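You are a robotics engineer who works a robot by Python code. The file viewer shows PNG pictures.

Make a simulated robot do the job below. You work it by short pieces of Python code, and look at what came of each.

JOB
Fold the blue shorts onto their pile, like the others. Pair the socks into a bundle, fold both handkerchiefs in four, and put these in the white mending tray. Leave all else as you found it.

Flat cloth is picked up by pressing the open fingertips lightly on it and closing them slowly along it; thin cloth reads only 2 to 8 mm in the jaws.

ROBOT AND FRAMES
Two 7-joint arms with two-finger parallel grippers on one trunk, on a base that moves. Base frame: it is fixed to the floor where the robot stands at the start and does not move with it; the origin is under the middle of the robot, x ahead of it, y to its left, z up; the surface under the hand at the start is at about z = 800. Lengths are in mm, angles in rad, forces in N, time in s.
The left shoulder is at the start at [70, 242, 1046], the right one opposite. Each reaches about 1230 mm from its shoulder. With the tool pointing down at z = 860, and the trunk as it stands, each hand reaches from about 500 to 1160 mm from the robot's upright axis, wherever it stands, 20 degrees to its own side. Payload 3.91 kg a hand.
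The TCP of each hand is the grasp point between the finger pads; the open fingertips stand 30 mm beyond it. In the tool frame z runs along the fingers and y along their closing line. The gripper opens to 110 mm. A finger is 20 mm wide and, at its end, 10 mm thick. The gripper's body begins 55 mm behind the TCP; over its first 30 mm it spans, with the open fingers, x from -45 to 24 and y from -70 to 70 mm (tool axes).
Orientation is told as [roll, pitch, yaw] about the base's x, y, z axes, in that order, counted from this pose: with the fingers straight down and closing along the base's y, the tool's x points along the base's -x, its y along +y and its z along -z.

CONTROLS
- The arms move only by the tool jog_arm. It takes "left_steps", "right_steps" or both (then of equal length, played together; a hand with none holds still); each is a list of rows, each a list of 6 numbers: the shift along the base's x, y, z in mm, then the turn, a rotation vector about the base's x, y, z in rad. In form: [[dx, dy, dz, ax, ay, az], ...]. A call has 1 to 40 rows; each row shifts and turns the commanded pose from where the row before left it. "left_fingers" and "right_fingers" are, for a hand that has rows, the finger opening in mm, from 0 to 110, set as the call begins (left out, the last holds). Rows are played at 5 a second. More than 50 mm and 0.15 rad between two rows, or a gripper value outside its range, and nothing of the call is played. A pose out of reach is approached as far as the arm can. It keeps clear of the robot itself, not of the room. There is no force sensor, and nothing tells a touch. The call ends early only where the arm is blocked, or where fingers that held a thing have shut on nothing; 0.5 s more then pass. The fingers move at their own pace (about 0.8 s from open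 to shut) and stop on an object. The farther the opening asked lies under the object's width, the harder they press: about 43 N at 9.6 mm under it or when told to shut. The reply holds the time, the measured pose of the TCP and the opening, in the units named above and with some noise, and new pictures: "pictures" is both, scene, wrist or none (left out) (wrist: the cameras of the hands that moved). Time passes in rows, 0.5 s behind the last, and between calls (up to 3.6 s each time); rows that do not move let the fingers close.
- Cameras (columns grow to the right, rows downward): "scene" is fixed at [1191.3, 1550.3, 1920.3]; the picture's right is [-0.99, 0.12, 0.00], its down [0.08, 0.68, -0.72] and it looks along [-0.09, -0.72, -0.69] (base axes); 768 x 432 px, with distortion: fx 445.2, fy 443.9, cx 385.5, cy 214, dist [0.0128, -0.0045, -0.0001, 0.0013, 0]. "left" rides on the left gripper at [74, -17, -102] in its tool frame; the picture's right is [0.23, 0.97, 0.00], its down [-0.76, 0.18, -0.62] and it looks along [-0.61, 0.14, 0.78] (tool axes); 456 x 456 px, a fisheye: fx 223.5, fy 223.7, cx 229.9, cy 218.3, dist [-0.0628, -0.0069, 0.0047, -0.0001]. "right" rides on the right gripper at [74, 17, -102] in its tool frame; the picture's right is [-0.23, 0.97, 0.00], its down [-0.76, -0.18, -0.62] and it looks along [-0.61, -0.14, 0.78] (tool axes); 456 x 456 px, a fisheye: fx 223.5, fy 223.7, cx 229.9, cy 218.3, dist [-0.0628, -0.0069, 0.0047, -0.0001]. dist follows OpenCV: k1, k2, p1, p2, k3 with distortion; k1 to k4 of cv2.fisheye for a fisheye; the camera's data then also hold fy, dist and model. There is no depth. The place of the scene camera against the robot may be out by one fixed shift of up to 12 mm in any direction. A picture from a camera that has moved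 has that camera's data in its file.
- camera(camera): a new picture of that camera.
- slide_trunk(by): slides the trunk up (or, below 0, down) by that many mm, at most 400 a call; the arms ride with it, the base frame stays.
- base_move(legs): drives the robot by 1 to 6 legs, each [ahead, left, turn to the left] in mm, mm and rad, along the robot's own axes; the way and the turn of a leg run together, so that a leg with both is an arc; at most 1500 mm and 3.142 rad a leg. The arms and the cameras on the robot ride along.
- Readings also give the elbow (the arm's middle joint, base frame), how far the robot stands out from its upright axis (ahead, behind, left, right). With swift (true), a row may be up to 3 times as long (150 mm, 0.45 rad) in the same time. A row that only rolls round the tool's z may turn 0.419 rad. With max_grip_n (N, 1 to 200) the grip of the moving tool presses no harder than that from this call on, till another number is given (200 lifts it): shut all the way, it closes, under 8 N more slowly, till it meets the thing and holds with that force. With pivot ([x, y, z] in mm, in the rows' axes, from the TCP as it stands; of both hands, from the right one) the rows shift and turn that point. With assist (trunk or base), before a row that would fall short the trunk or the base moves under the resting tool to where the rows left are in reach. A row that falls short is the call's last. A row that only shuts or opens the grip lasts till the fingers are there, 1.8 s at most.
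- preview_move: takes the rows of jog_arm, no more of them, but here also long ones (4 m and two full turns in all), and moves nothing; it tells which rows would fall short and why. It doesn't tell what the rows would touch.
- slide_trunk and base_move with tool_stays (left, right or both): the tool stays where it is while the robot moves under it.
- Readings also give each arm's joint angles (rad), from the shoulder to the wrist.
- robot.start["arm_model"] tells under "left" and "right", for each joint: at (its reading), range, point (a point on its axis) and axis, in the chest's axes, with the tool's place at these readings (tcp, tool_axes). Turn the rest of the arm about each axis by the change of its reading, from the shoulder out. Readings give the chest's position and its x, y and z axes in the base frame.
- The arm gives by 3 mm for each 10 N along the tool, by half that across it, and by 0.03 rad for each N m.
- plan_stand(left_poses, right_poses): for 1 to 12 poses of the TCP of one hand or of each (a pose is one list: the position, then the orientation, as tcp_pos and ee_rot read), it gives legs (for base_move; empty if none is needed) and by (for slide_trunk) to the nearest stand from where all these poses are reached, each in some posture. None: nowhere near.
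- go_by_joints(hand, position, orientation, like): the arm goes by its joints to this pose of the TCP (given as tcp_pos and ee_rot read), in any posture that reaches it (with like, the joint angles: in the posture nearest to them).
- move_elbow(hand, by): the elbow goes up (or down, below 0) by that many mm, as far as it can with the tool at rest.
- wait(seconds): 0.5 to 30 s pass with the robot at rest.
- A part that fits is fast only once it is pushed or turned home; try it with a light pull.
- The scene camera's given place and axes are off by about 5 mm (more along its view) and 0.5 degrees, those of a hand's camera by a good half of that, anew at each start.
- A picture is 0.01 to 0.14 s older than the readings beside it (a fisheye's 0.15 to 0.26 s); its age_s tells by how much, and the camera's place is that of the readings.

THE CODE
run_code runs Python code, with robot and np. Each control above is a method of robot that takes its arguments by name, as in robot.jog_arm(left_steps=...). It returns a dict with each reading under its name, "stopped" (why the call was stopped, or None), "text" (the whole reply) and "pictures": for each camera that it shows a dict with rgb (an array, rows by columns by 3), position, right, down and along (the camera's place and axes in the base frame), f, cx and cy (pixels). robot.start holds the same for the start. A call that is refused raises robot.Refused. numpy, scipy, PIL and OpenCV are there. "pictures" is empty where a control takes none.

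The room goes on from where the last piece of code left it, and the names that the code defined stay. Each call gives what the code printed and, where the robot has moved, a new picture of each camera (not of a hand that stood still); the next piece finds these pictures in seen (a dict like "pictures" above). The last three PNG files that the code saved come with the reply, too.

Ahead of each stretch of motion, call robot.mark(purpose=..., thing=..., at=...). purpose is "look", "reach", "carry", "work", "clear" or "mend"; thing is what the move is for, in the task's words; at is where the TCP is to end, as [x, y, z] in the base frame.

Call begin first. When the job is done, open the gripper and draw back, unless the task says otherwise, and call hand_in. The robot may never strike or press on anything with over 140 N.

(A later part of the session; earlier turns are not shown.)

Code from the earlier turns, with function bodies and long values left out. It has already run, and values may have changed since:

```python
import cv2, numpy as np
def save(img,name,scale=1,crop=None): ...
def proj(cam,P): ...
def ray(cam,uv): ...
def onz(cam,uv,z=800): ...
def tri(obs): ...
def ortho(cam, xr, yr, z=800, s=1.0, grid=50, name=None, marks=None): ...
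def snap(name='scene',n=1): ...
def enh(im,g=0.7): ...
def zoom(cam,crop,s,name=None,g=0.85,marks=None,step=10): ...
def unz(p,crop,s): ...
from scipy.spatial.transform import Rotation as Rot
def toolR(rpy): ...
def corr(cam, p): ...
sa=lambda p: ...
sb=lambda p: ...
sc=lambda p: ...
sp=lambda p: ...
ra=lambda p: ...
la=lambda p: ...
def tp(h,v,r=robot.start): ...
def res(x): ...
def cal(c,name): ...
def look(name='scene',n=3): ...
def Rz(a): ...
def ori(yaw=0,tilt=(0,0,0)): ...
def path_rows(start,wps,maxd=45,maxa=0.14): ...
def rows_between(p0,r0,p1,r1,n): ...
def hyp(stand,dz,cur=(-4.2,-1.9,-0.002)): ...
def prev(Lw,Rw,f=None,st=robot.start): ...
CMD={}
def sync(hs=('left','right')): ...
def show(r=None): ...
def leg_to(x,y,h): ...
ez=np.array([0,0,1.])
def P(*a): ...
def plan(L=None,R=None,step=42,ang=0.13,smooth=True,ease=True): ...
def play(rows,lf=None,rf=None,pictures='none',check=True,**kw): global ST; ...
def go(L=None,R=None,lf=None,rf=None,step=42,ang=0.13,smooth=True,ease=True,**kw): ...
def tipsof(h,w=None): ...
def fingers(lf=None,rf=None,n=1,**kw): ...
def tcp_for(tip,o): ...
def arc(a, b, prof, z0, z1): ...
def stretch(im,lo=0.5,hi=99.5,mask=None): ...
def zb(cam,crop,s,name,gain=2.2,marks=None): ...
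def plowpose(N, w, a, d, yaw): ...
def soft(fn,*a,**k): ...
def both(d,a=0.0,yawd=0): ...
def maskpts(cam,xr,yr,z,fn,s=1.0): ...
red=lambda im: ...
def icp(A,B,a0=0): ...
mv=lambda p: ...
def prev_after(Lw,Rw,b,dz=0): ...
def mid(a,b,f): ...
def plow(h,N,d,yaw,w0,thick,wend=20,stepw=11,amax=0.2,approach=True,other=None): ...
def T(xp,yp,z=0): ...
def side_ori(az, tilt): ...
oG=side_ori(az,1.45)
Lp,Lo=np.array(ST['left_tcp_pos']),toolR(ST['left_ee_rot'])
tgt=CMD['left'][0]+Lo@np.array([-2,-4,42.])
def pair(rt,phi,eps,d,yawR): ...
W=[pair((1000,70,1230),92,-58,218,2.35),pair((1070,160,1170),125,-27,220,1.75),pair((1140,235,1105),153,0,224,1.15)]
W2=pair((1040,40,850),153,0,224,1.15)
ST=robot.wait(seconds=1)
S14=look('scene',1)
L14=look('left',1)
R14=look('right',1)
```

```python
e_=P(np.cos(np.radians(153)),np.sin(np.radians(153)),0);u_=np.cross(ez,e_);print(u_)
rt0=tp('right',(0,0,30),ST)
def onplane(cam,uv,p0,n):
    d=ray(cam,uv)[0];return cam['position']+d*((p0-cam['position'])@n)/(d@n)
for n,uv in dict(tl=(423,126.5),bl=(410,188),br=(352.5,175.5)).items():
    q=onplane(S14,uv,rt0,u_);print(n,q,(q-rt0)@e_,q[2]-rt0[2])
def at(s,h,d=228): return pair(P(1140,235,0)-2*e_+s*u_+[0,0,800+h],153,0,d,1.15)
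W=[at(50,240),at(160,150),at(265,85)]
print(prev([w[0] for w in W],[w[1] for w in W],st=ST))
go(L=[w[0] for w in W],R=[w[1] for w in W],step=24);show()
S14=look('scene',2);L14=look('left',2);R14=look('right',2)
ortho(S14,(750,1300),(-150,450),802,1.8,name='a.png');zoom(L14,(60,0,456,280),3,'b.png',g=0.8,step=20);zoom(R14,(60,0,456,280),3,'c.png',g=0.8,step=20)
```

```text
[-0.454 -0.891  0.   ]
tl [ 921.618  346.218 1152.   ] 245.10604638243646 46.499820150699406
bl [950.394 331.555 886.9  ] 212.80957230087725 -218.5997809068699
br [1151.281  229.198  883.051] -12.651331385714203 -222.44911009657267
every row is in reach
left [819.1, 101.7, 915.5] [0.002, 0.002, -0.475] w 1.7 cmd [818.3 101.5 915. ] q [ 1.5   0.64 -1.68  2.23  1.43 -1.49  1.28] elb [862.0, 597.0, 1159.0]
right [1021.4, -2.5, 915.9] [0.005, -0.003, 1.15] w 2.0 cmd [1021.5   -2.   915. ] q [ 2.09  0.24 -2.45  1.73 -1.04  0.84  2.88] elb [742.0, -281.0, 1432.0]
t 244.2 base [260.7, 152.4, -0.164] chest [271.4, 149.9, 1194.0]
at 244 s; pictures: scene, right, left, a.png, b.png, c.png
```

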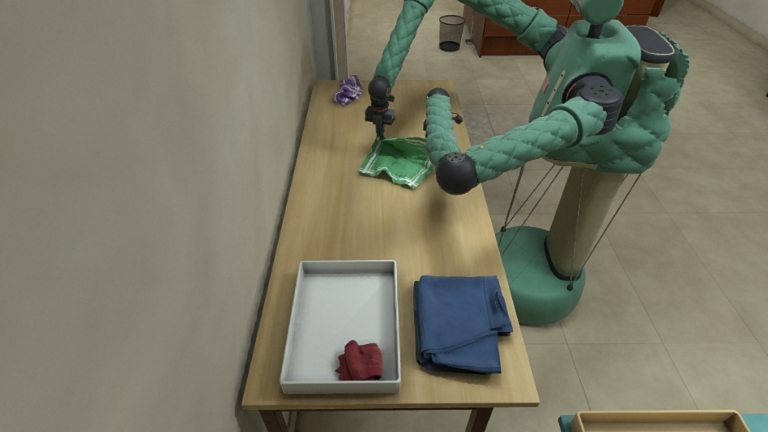

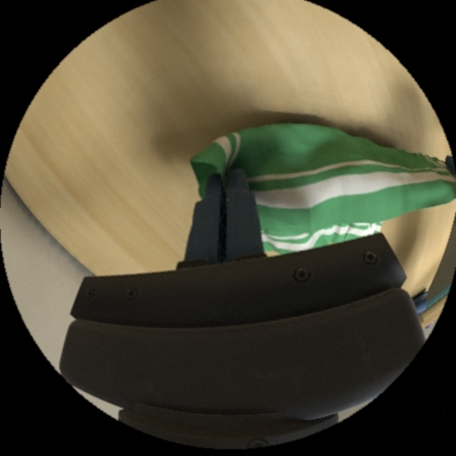

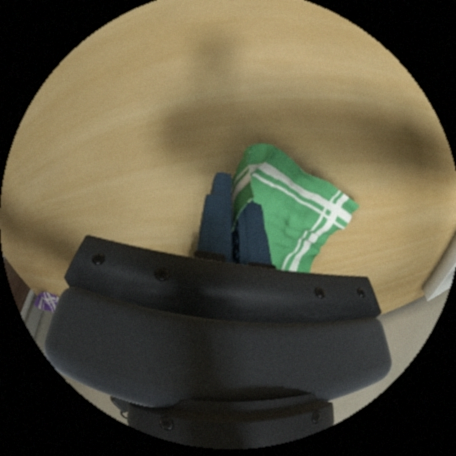

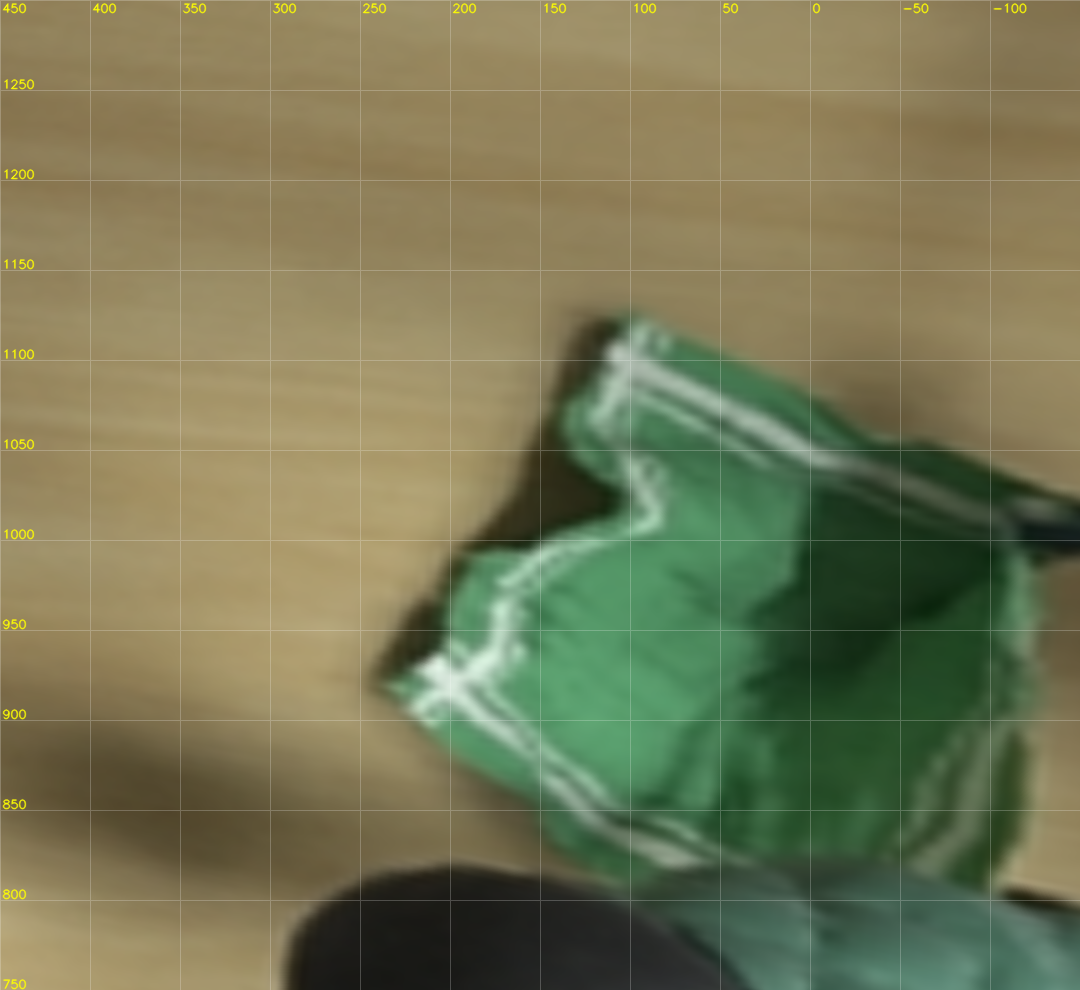

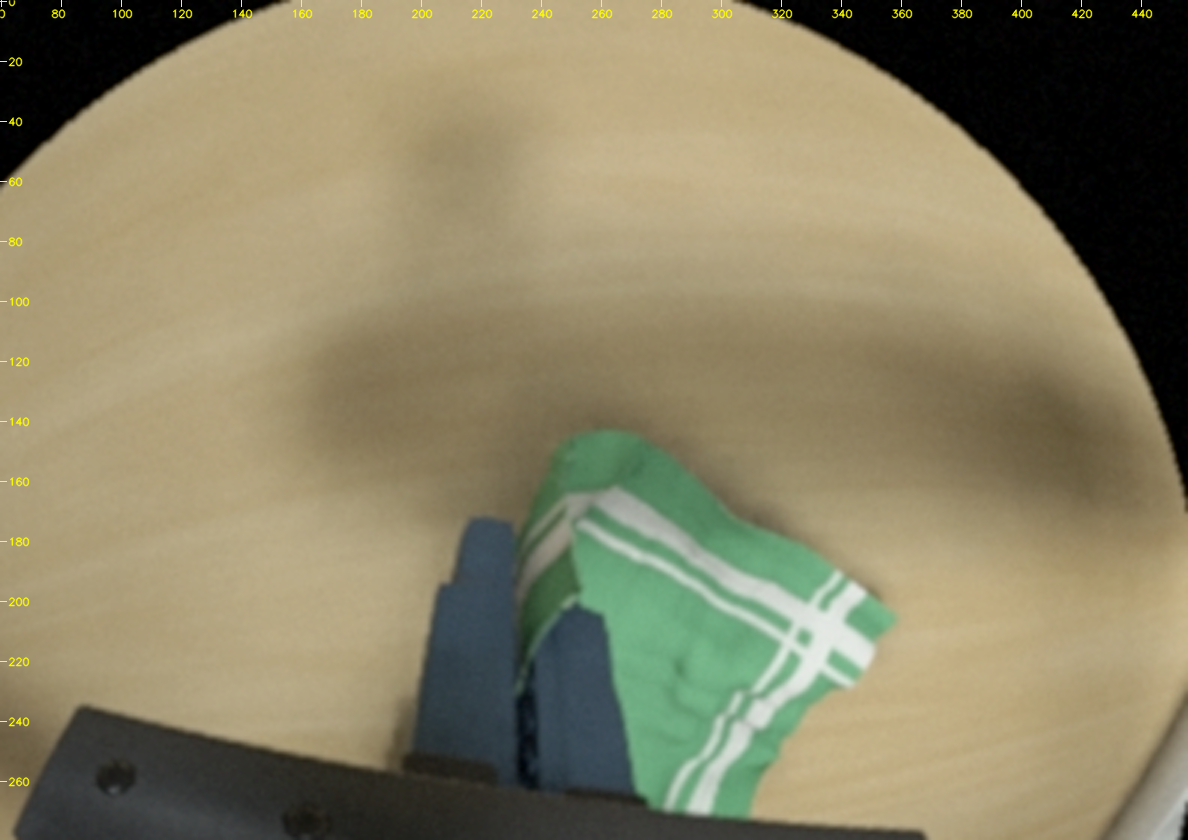

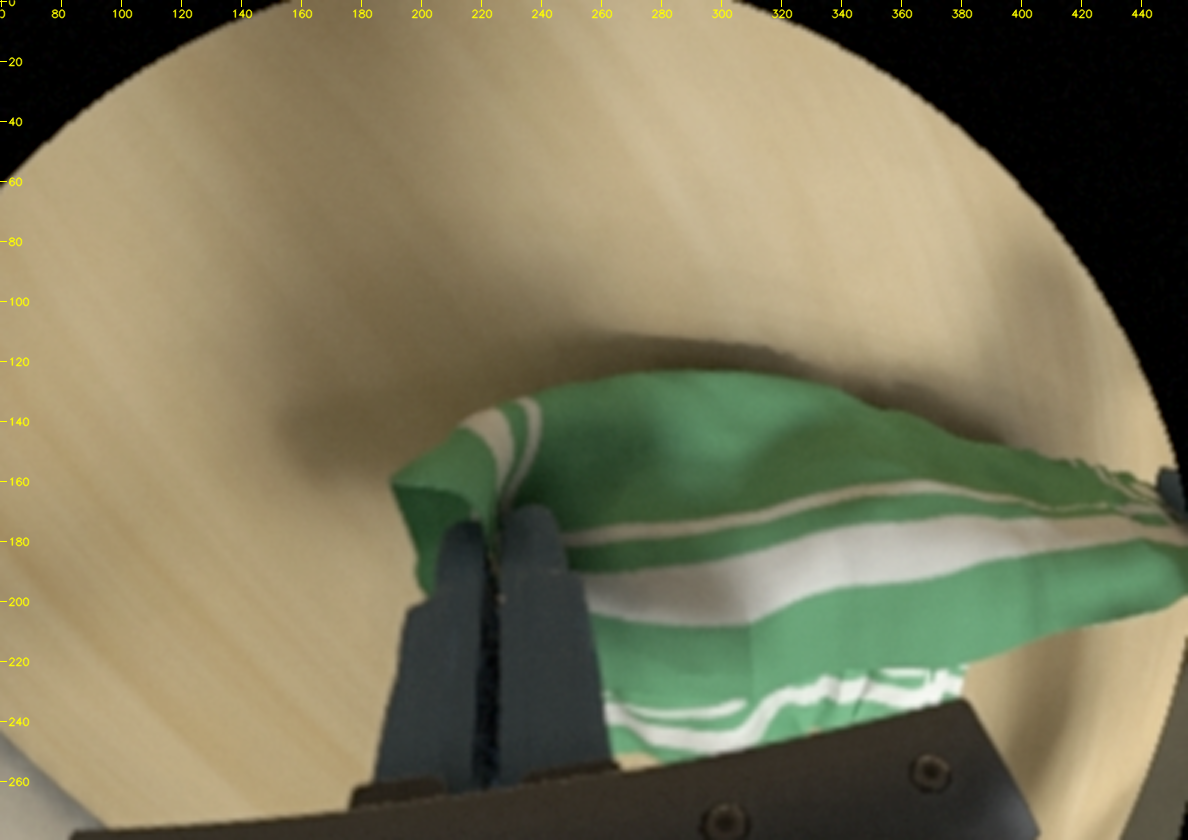

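```python
O_=P(1140,235,800)
def es(e,s,h): return O_+e*e_+s*u_+h*ez
def toes(p): p=np.array(p,float);return np.array([(p[:2]-O_[:2])@e_[:2],(p[:2]-O_[:2])@u_[:2]])
print('left corner',toes(onz(L14,(357,206),802)[0]),'cross',toes(onz(L14,(337,211),803)[0]),'side',toes(onz(L14,(305,172),803)[0]))
oLg=CMD['left'][1];oRg=CMD['right'][1]
wl=[(tcp_for(es(218,225,86),oLg),oLg),(tcp_for(es(203,178,58),oLg),oLg),(tcp_for(es(190,146,22),oLg),oLg)]
wr=[(tcp_for(es(-2,222,92),oRg),oRg),(tcp_for(es(-2,168,62),oRg),oRg),(tcp_for(es(-2,133,24),oRg),oRg)]
go(L=wl,R=wr,step=20);show()
S14=look('scene',2);L14=look('left',2);R14=look('right',2)
ortho(S14,(750,1300),(-150,450),802,1.8,name='a.png');ortho(L14,(800,1050),(20,300),803,3.5,grid=20,name='b.png',marks=tipsof('left'));ortho(R14,(900,1200),(-50,250),803,3.5,grid=20,name='c.png',marks=tipsof('right'))
```

```text
left corner [193.546  81.823] cross [178.68  110.377] side [217.52  177.568]
left [905.0, 191.7, 852.5] [0.002, 0.002, -0.473] w 1.7 cmd [904.4 191.2 852. ] q [ 1.44  0.81 -1.72  2.11  1.36 -1.41  1.01] elb [816.0, 677.0, 1138.0]
right [1081.6, 116.5, 854.3] [0.002, -0.002, 1.15] w 2.0 cmd [1081.4  115.6  854. ] q [ 1.93  0.03 -2.4   1.47 -1.    0.86  2.9 ] elb [800.0, -175.0, 1360.0]
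t 247.2 base [260.7, 152.4, -0.164] chest [272.1, 151.8, 1194.7]
at 247 s; pictures: scene, right, left, a.png, b.png, c.png
```

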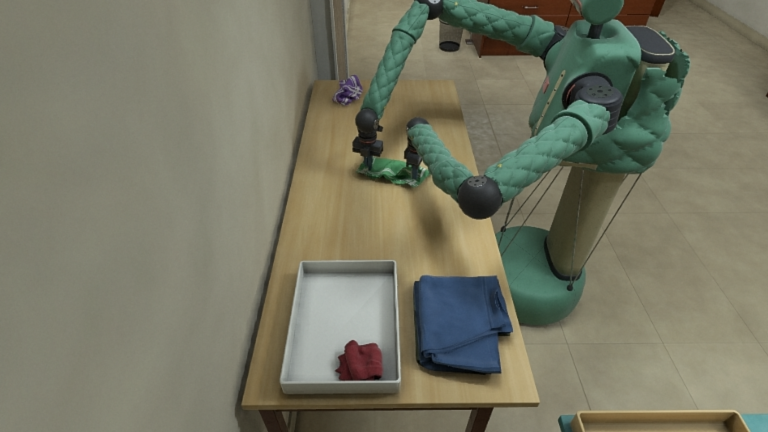

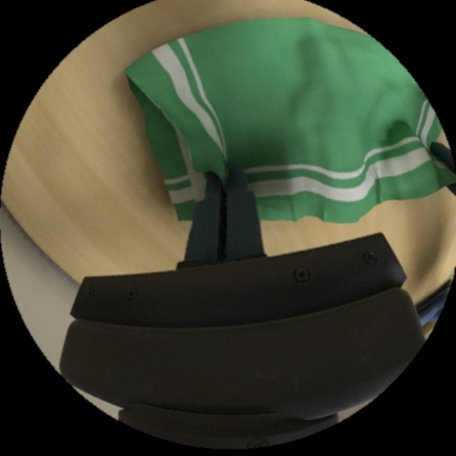

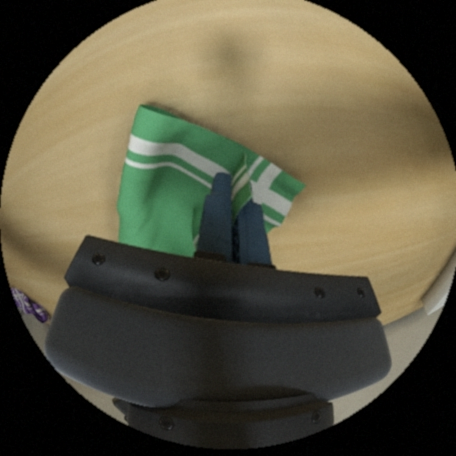

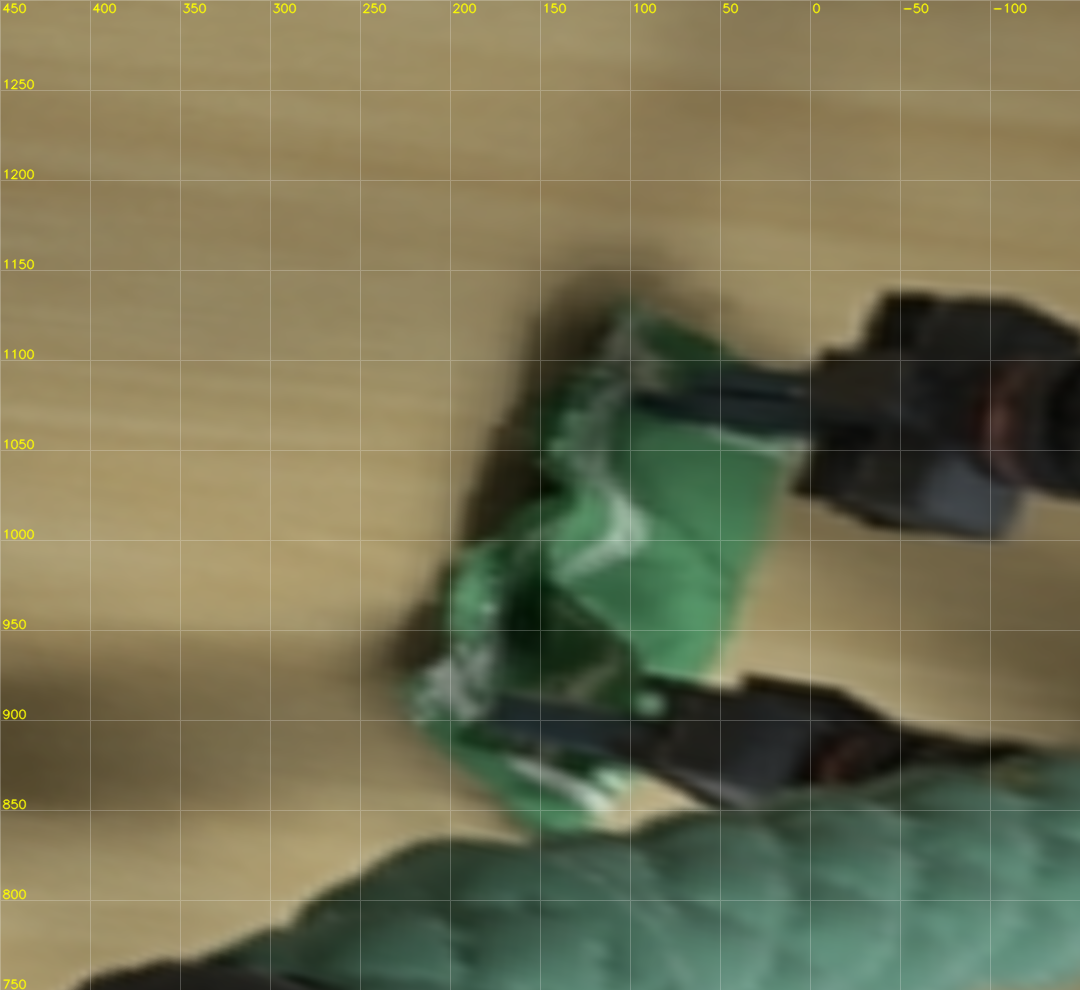

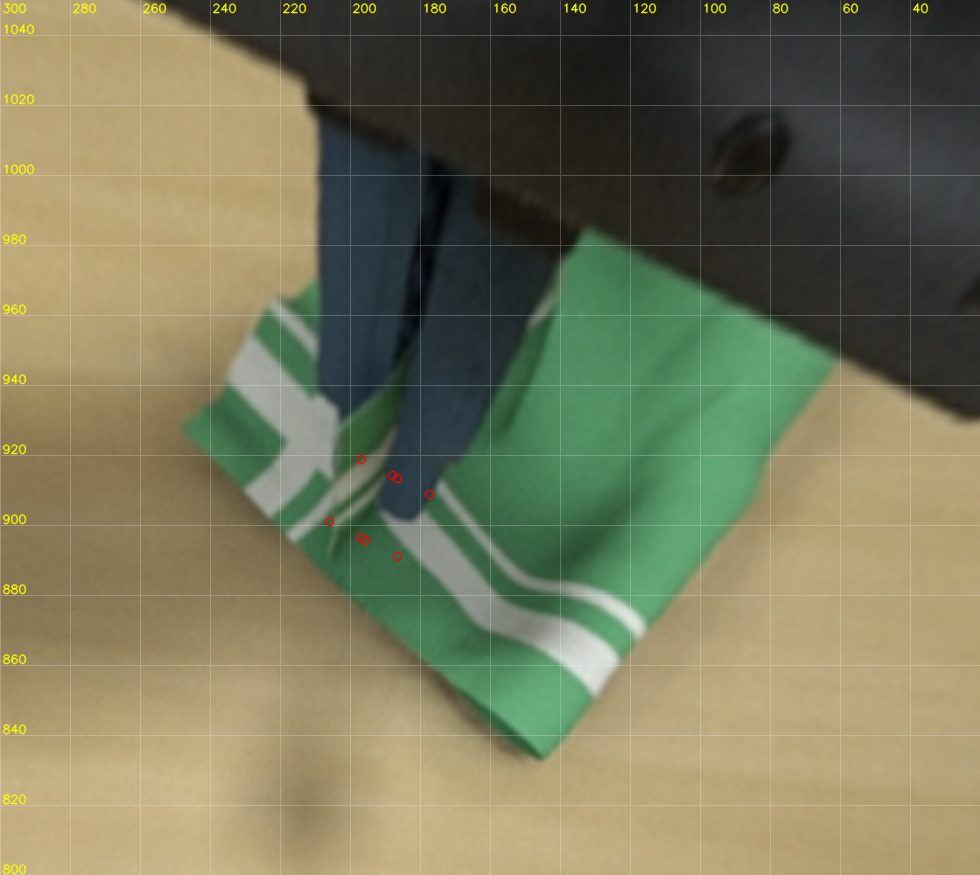

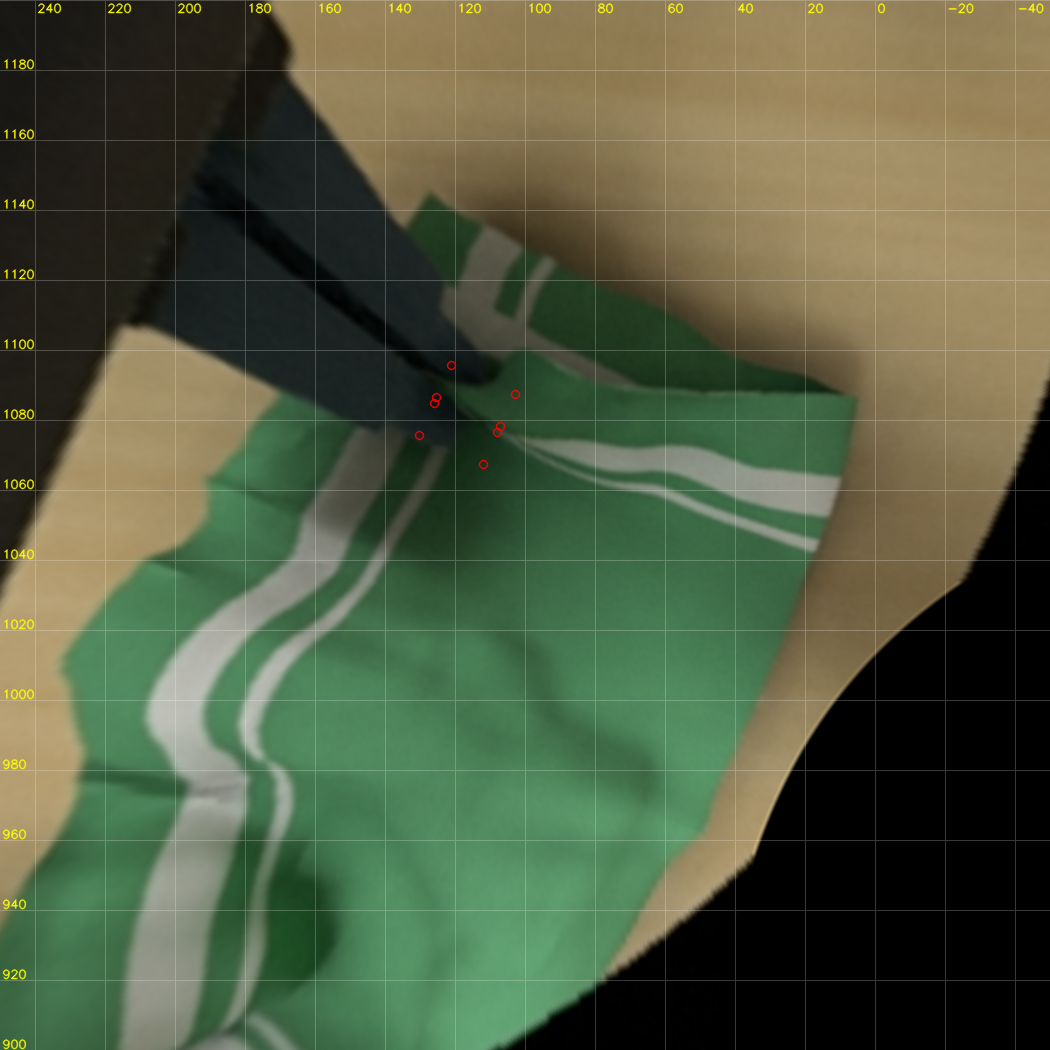

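```python
oLp=Rot.from_rotvec(0.12*e_)*oLg
pl=P(910,198,800.8);pr=P(1089,116,800.6)
go(L=[(tcp_for(pl+[0,0,8],oLp),oLp),(tcp_for(pl,oLp),oLp)],R=[(tcp_for(pr+[0,0,8],oRg),oRg),(tcp_for(pr,oRg),oRg)],step=9);show()
print(toes(pl),toes(pr))
pl2=es(221,toes(pl)[1]-3,0.8)
go(L=[(tcp_for(pl2,oLp),oLp)],step=7);show();print(np.linalg.norm(pl2-pr))
S14=look('scene',2);L14=look('left',2);R14=look('right',2)
zoom(S14,(340,140,450,200),10,'a.png',g=0.8);ortho(L14,(800,1050),(20,300),803,3.5,grid=20,name='b.png',marks=tipsof('left'));ortho(R14,(900,1200),(-50,250),803,3.5,grid=20,name='c.png',marks=tipsof('right'))
```

```text
left [912.8, 201.5, 833.0] [-0.117, 0.002, -0.471] w 1.7 cmd [911.6 201.2 830.6] q [ 1.39  0.86 -1.7   2.08  1.4  -1.31  0.92] elb [798.0, 699.0, 1122.0]
right [1089.2, 116.9, 831.4] [0.0, -0.003, 1.15] w 2.0 cmd [1089.   116.   830.6] q [ 1.89  0.02 -2.41  1.43 -1.01  0.85  2.88] elb [807.0, -170.0, 1340.0]
t 248.3 base [260.7, 152.4, -0.164] chest [271.6, 151.9, 1194.9]
[188.134 137.385] [ -8.584 129.183]
left [885.2, 219.1, 832.8] [-0.117, 0.0, -0.471] w 1.7 cmd [883.7 218.8 830.6] q [ 1.39  0.9  -1.71  2.15  1.38 -1.3   0.95] elb [784.0, 718.0, 1125.0]
right [1089.1, 117.0, 831.4] [0.0, -0.002, 1.15] w 2.0 cmd [1089.   116.   830.6] q [ 1.89  0.02 -2.41  1.43 -1.    0.85  2.88] elb [807.0, -170.0, 1340.0]
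t 249.9 base [260.7, 152.4, -0.164] chest [271.3, 152.2, 1193.7]
229.6425454778253
at 250 s; pictures: scene, right, left, a.png, b.png, c.png
```

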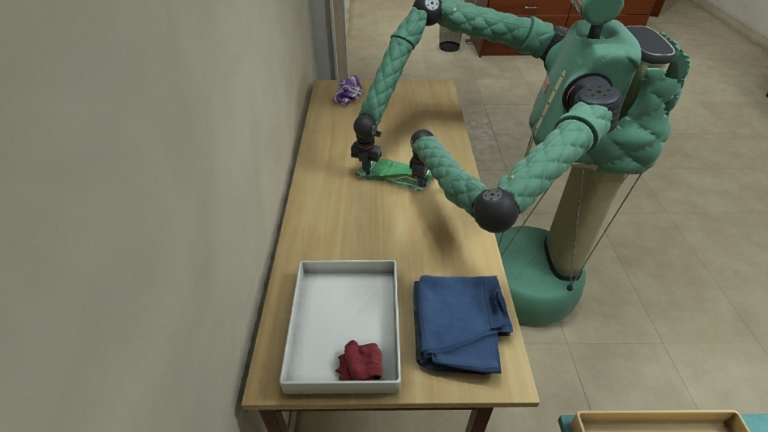

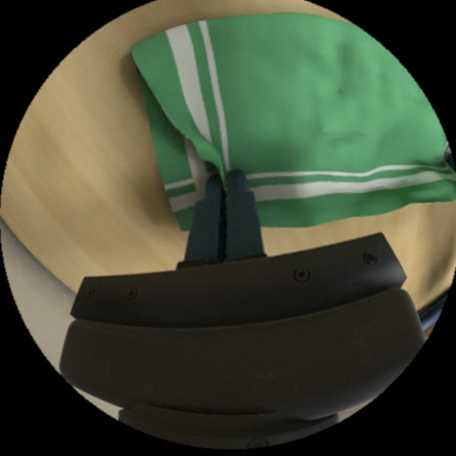

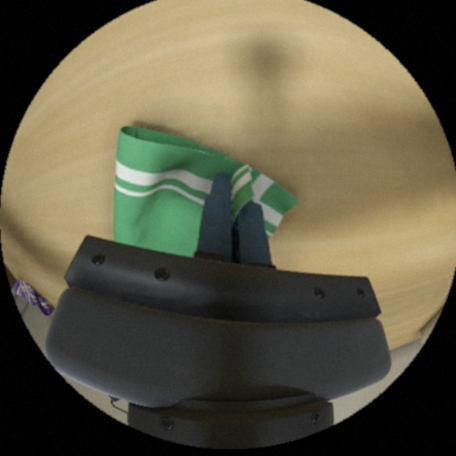

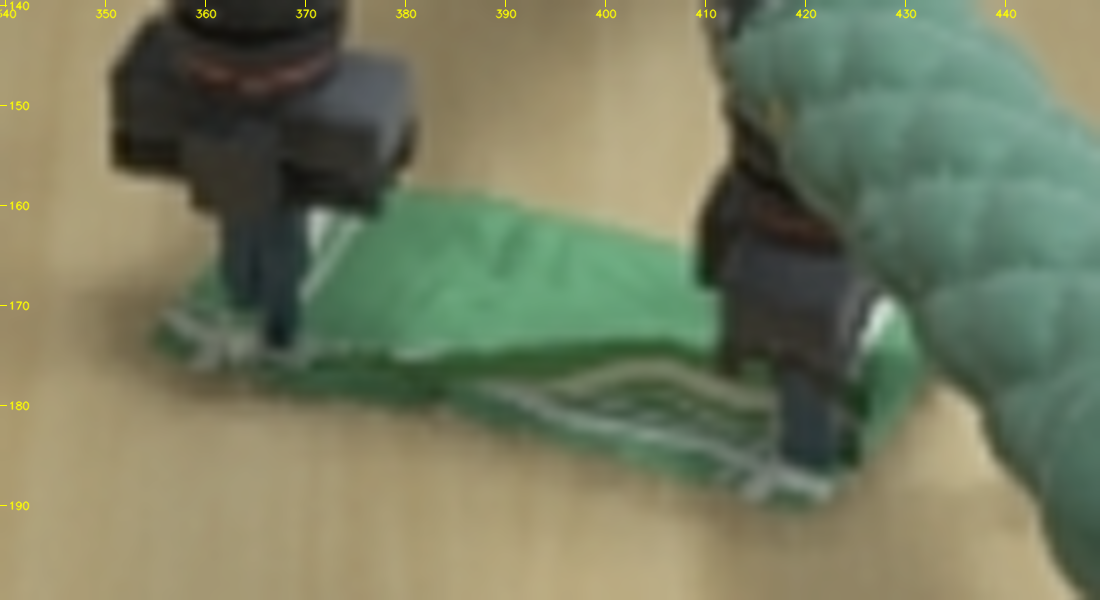

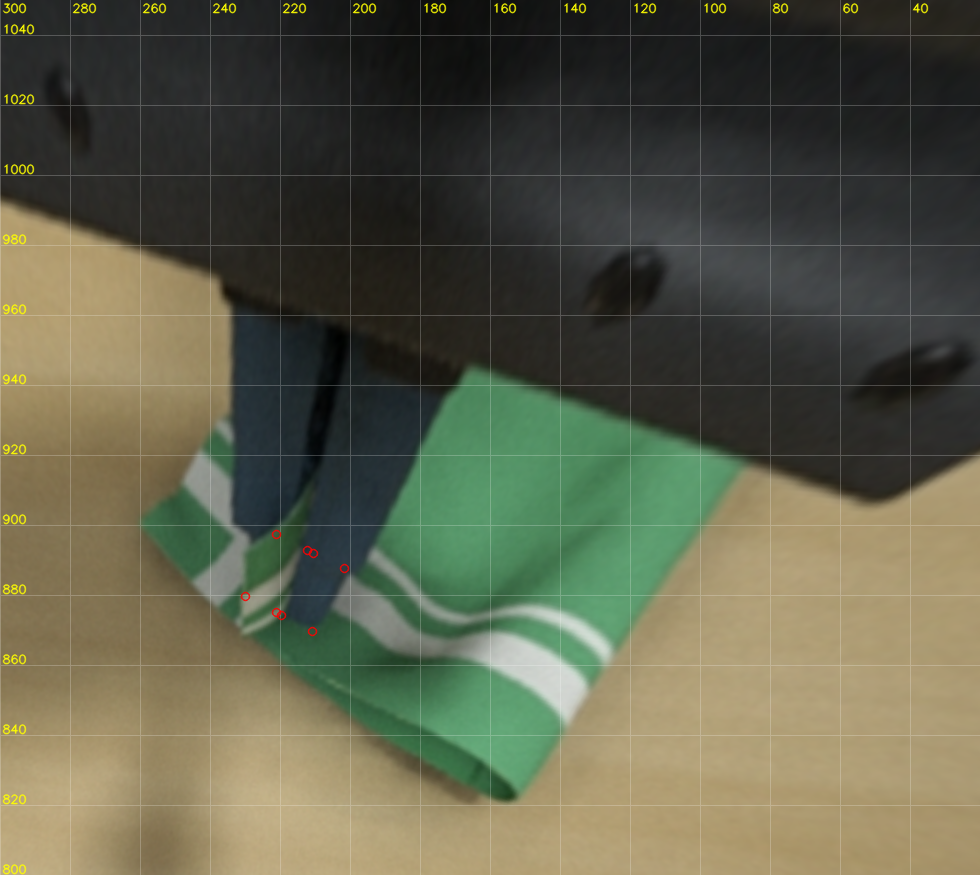

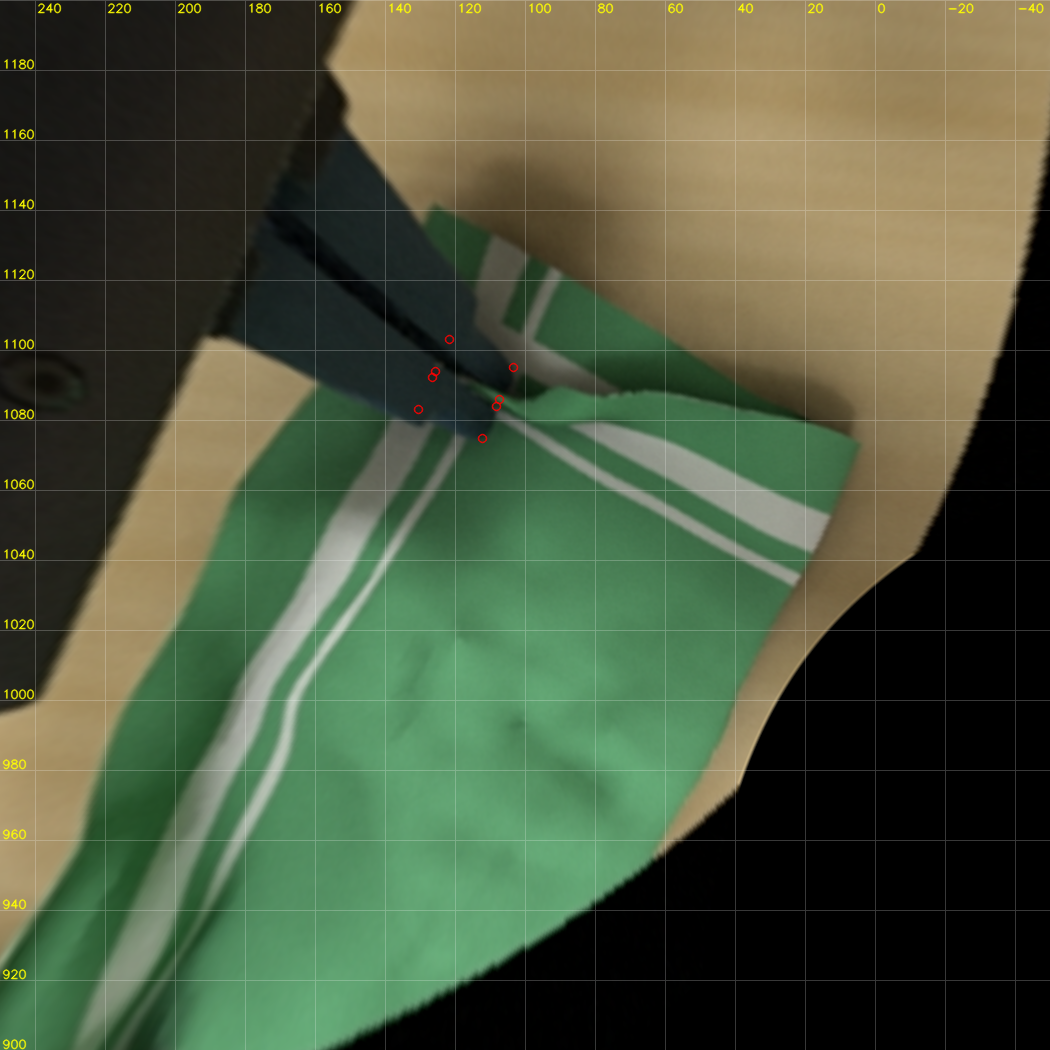

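```python
robot.mark(purpose='clear',thing='green handkerchief',at=(pl2-55*u_+[0,0,80]).tolist())
def tl(p,o=None): o=o or oLg;return (tcp_for(p,o),o)
def tr(p,o=None): o=o or oRg;return (tcp_for(p,o),o)
soft(go,L=[tl(pl2-8*u_+[0,0,3.5])],R=[tr(pr-9*e_+[0,0,3])],lf=20,rf=20,ease=False,check=False)
soft(go,L=[tl(pl2-17*u_+[0,0,3.5])],R=[tr(pr-18*e_+[0,0,3])],lf=38,rf=38,ease=False,check=False)
go(L=[tl(pl2-55*u_+[0,0,3.5]),tl(pl2-68*u_+[0,0,30]),tl(pl2-50*u_+5*e_+[0,0,65])],R=[tr(pr-55*e_+[0,0,3.2]),tr(pr-68*e_+[0,0,30]),tr(pr-70*e_+[0,0,75])],step=14);show()
S14=look('scene',2);L14=look('left',2);R14=look('right',2)
zoom(S14,(340,140,450,200),10,'a.png',g=0.8);ortho(L14,(800,1050),(20,300),803,3.5,grid=20,name='b.png',marks=tipsof('left'));ortho(R14,(900,1200),(-50,250),803,3.5,grid=20,name='c.png',marks=tipsof('right'))
```

```text
left [900.7, 262.4, 896.7] [0.002, -0.002, -0.473] w 37.7 cmd [900.3 262.4 895.8] q [ 1.49  0.96 -1.7   2.19  1.41 -1.44  0.93] elb [768.0, 742.0, 1163.0]
right [1151.2, 84.0, 906.0] [0.002, 0.0, 1.15] w 38.1 cmd [1151.4   84.2  905.6] q [ 1.92  0.06 -2.35  1.3  -0.95  1.    2.74] elb [800.0, -190.0, 1353.0]
t 254.5 base [260.7, 152.4, -0.164] chest [272.0, 152.2, 1194.3]
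at 254 s; pictures: scene, right, left, a.png, b.png, c.png
```

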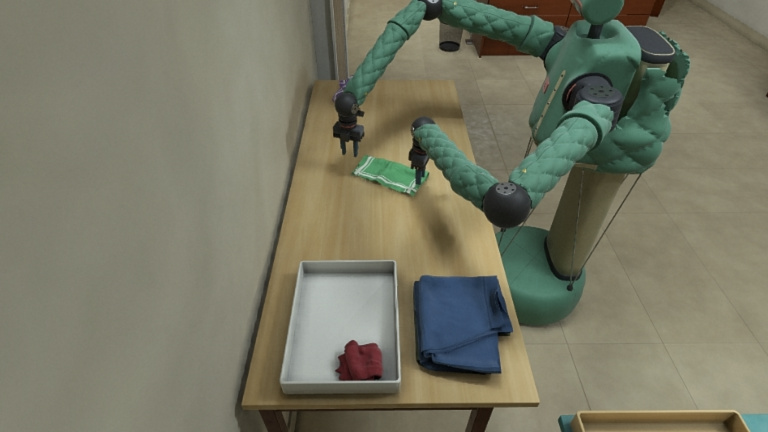

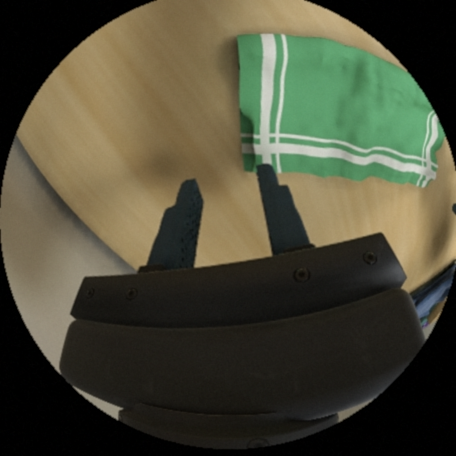

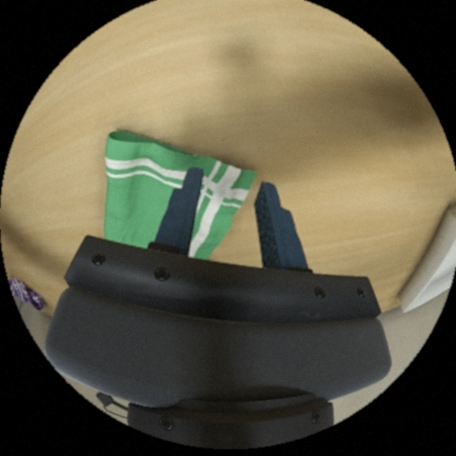

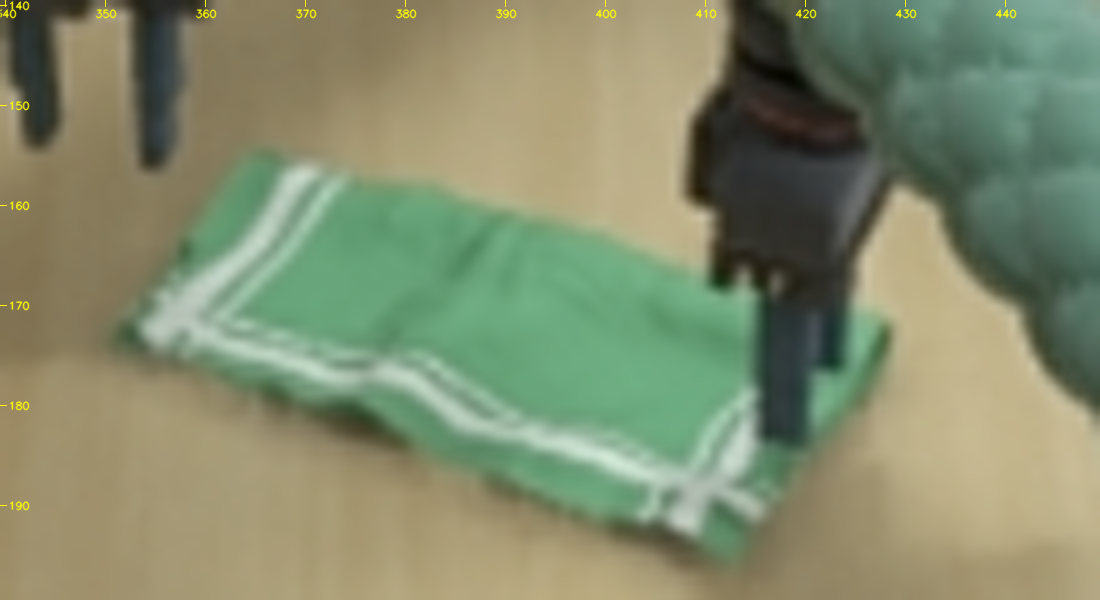

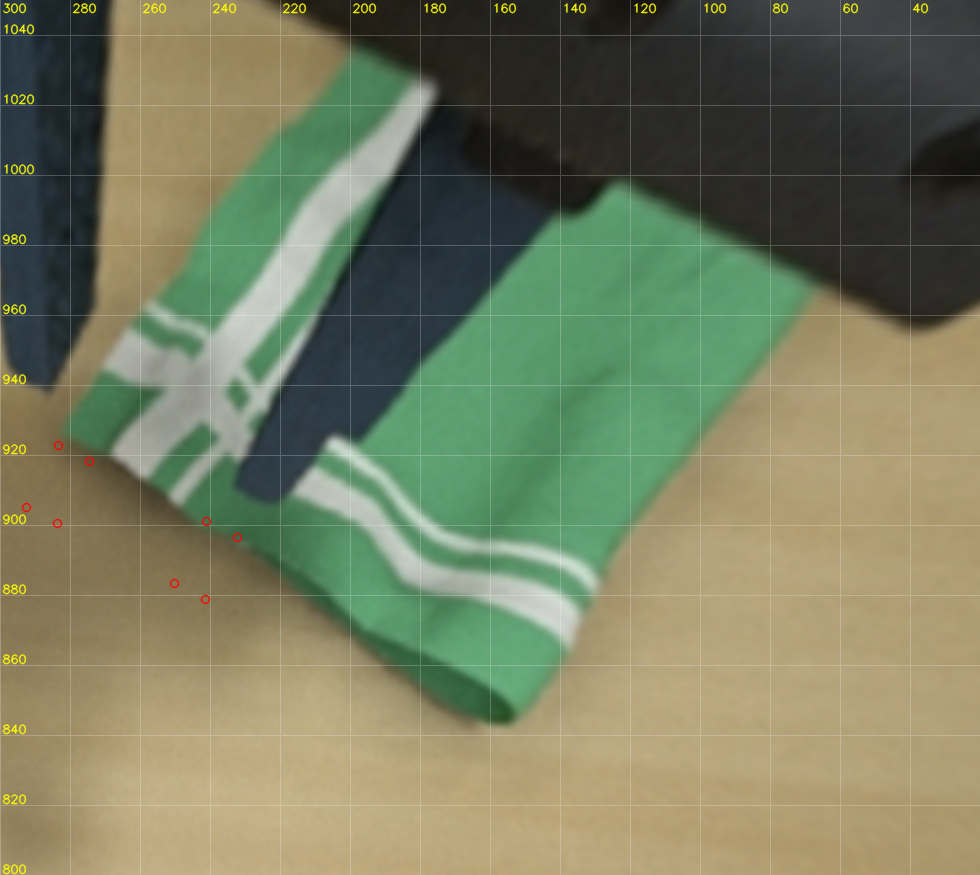

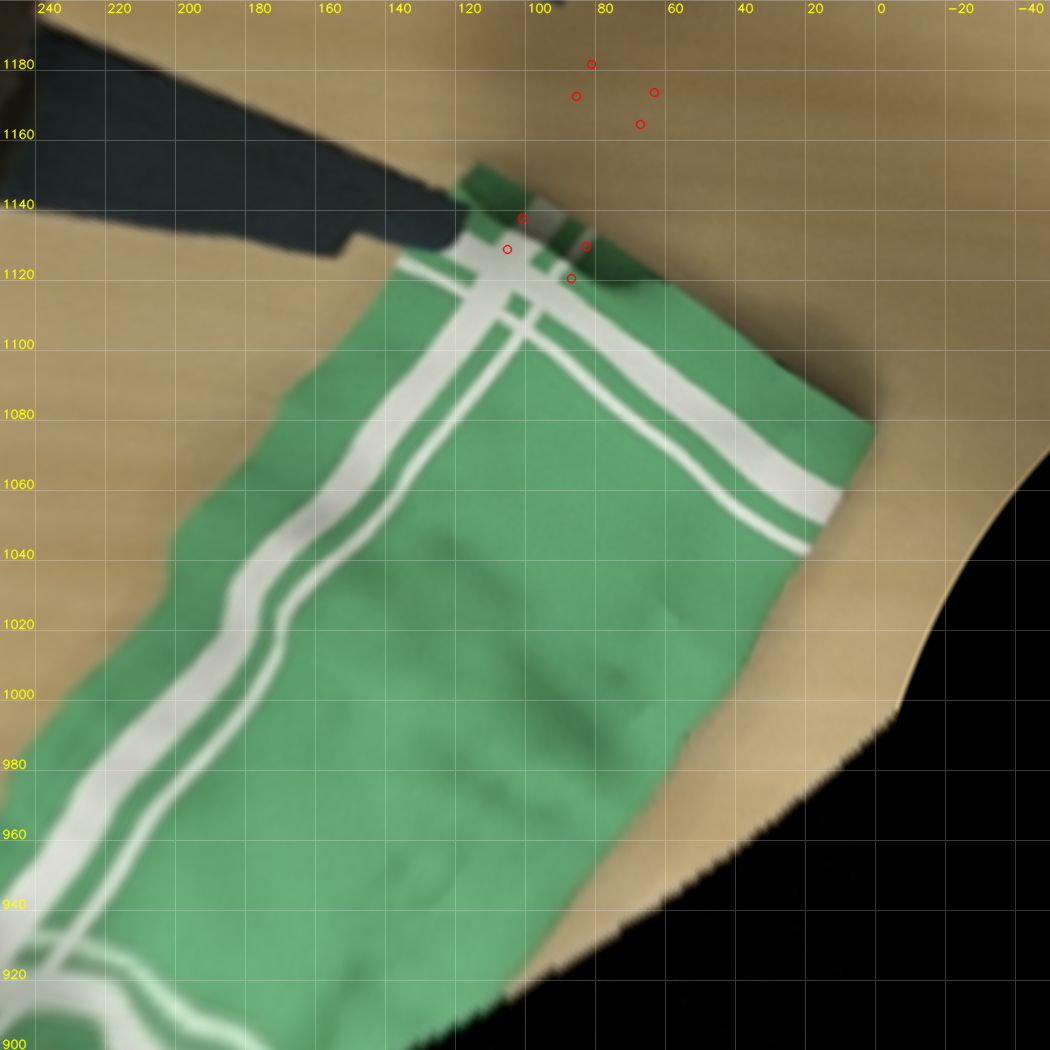

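```python
a_=P(884,217,0);b_=P(1115,57,0);d2=(a_-b_)/np.linalg.norm(a_-b_);yw2=np.arctan2(d2[1],d2[0])-np.pi/2-np.pi
N2=a_-37*d2+[0,0,800.6]
p=plowpose(N2,48,0.05,d2,yw2)
wl=[(P(900,235,900),ori(-1.3)),(p[0]+[0,0,45],p[1])]
wr=[(P(1150,-150,985),ori(2.2)),(P(1120,-500,1000),ori(np.pi+0.2))]
print(prev(wl,wr,st=ST))
robot.mark(purpose='reach',thing='green handkerchief',at=p[0].tolist())
go(L=wl,R=wr,lf=48,rf=60);show()
L14=look('left',2);R15=look('right',5)
ortho(L14,(800,1100),(20,320),803,3,grid=20,name='a.png',marks=tipsof('left'));zoom(R15,(120,30,360,250),4.5,'b.png',g=0.9,step=10)
ortho(R15,(1000,1260),(-680,-400),820,3.5,grid=20,name='c.png')
```

```text
every row is in reach
left [894.7, 211.4, 875.6] [0.051, -0.002, -2.171] w 47.9 cmd [893.5 210.4 874.4] q [ 1.52  0.87 -1.78  2.18  1.35 -1.35 -0.67] elb [799.0, 705.0, 1168.0]
right [1119.7, -499.9, 1001.0] [0.002, 0.0, -2.943] w 59.8 cmd [1120. -500. 1000.] q [ 1.84  0.8  -2.06  1.16 -1.28  1.37 -0.07] elb [615.0, -524.0, 1285.0]
t 259.4 base [260.7, 152.4, -0.164] chest [270.8, 147.6, 1193.8]
at 259 s; pictures: scene, right, left, a.png, b.png, c.png
```

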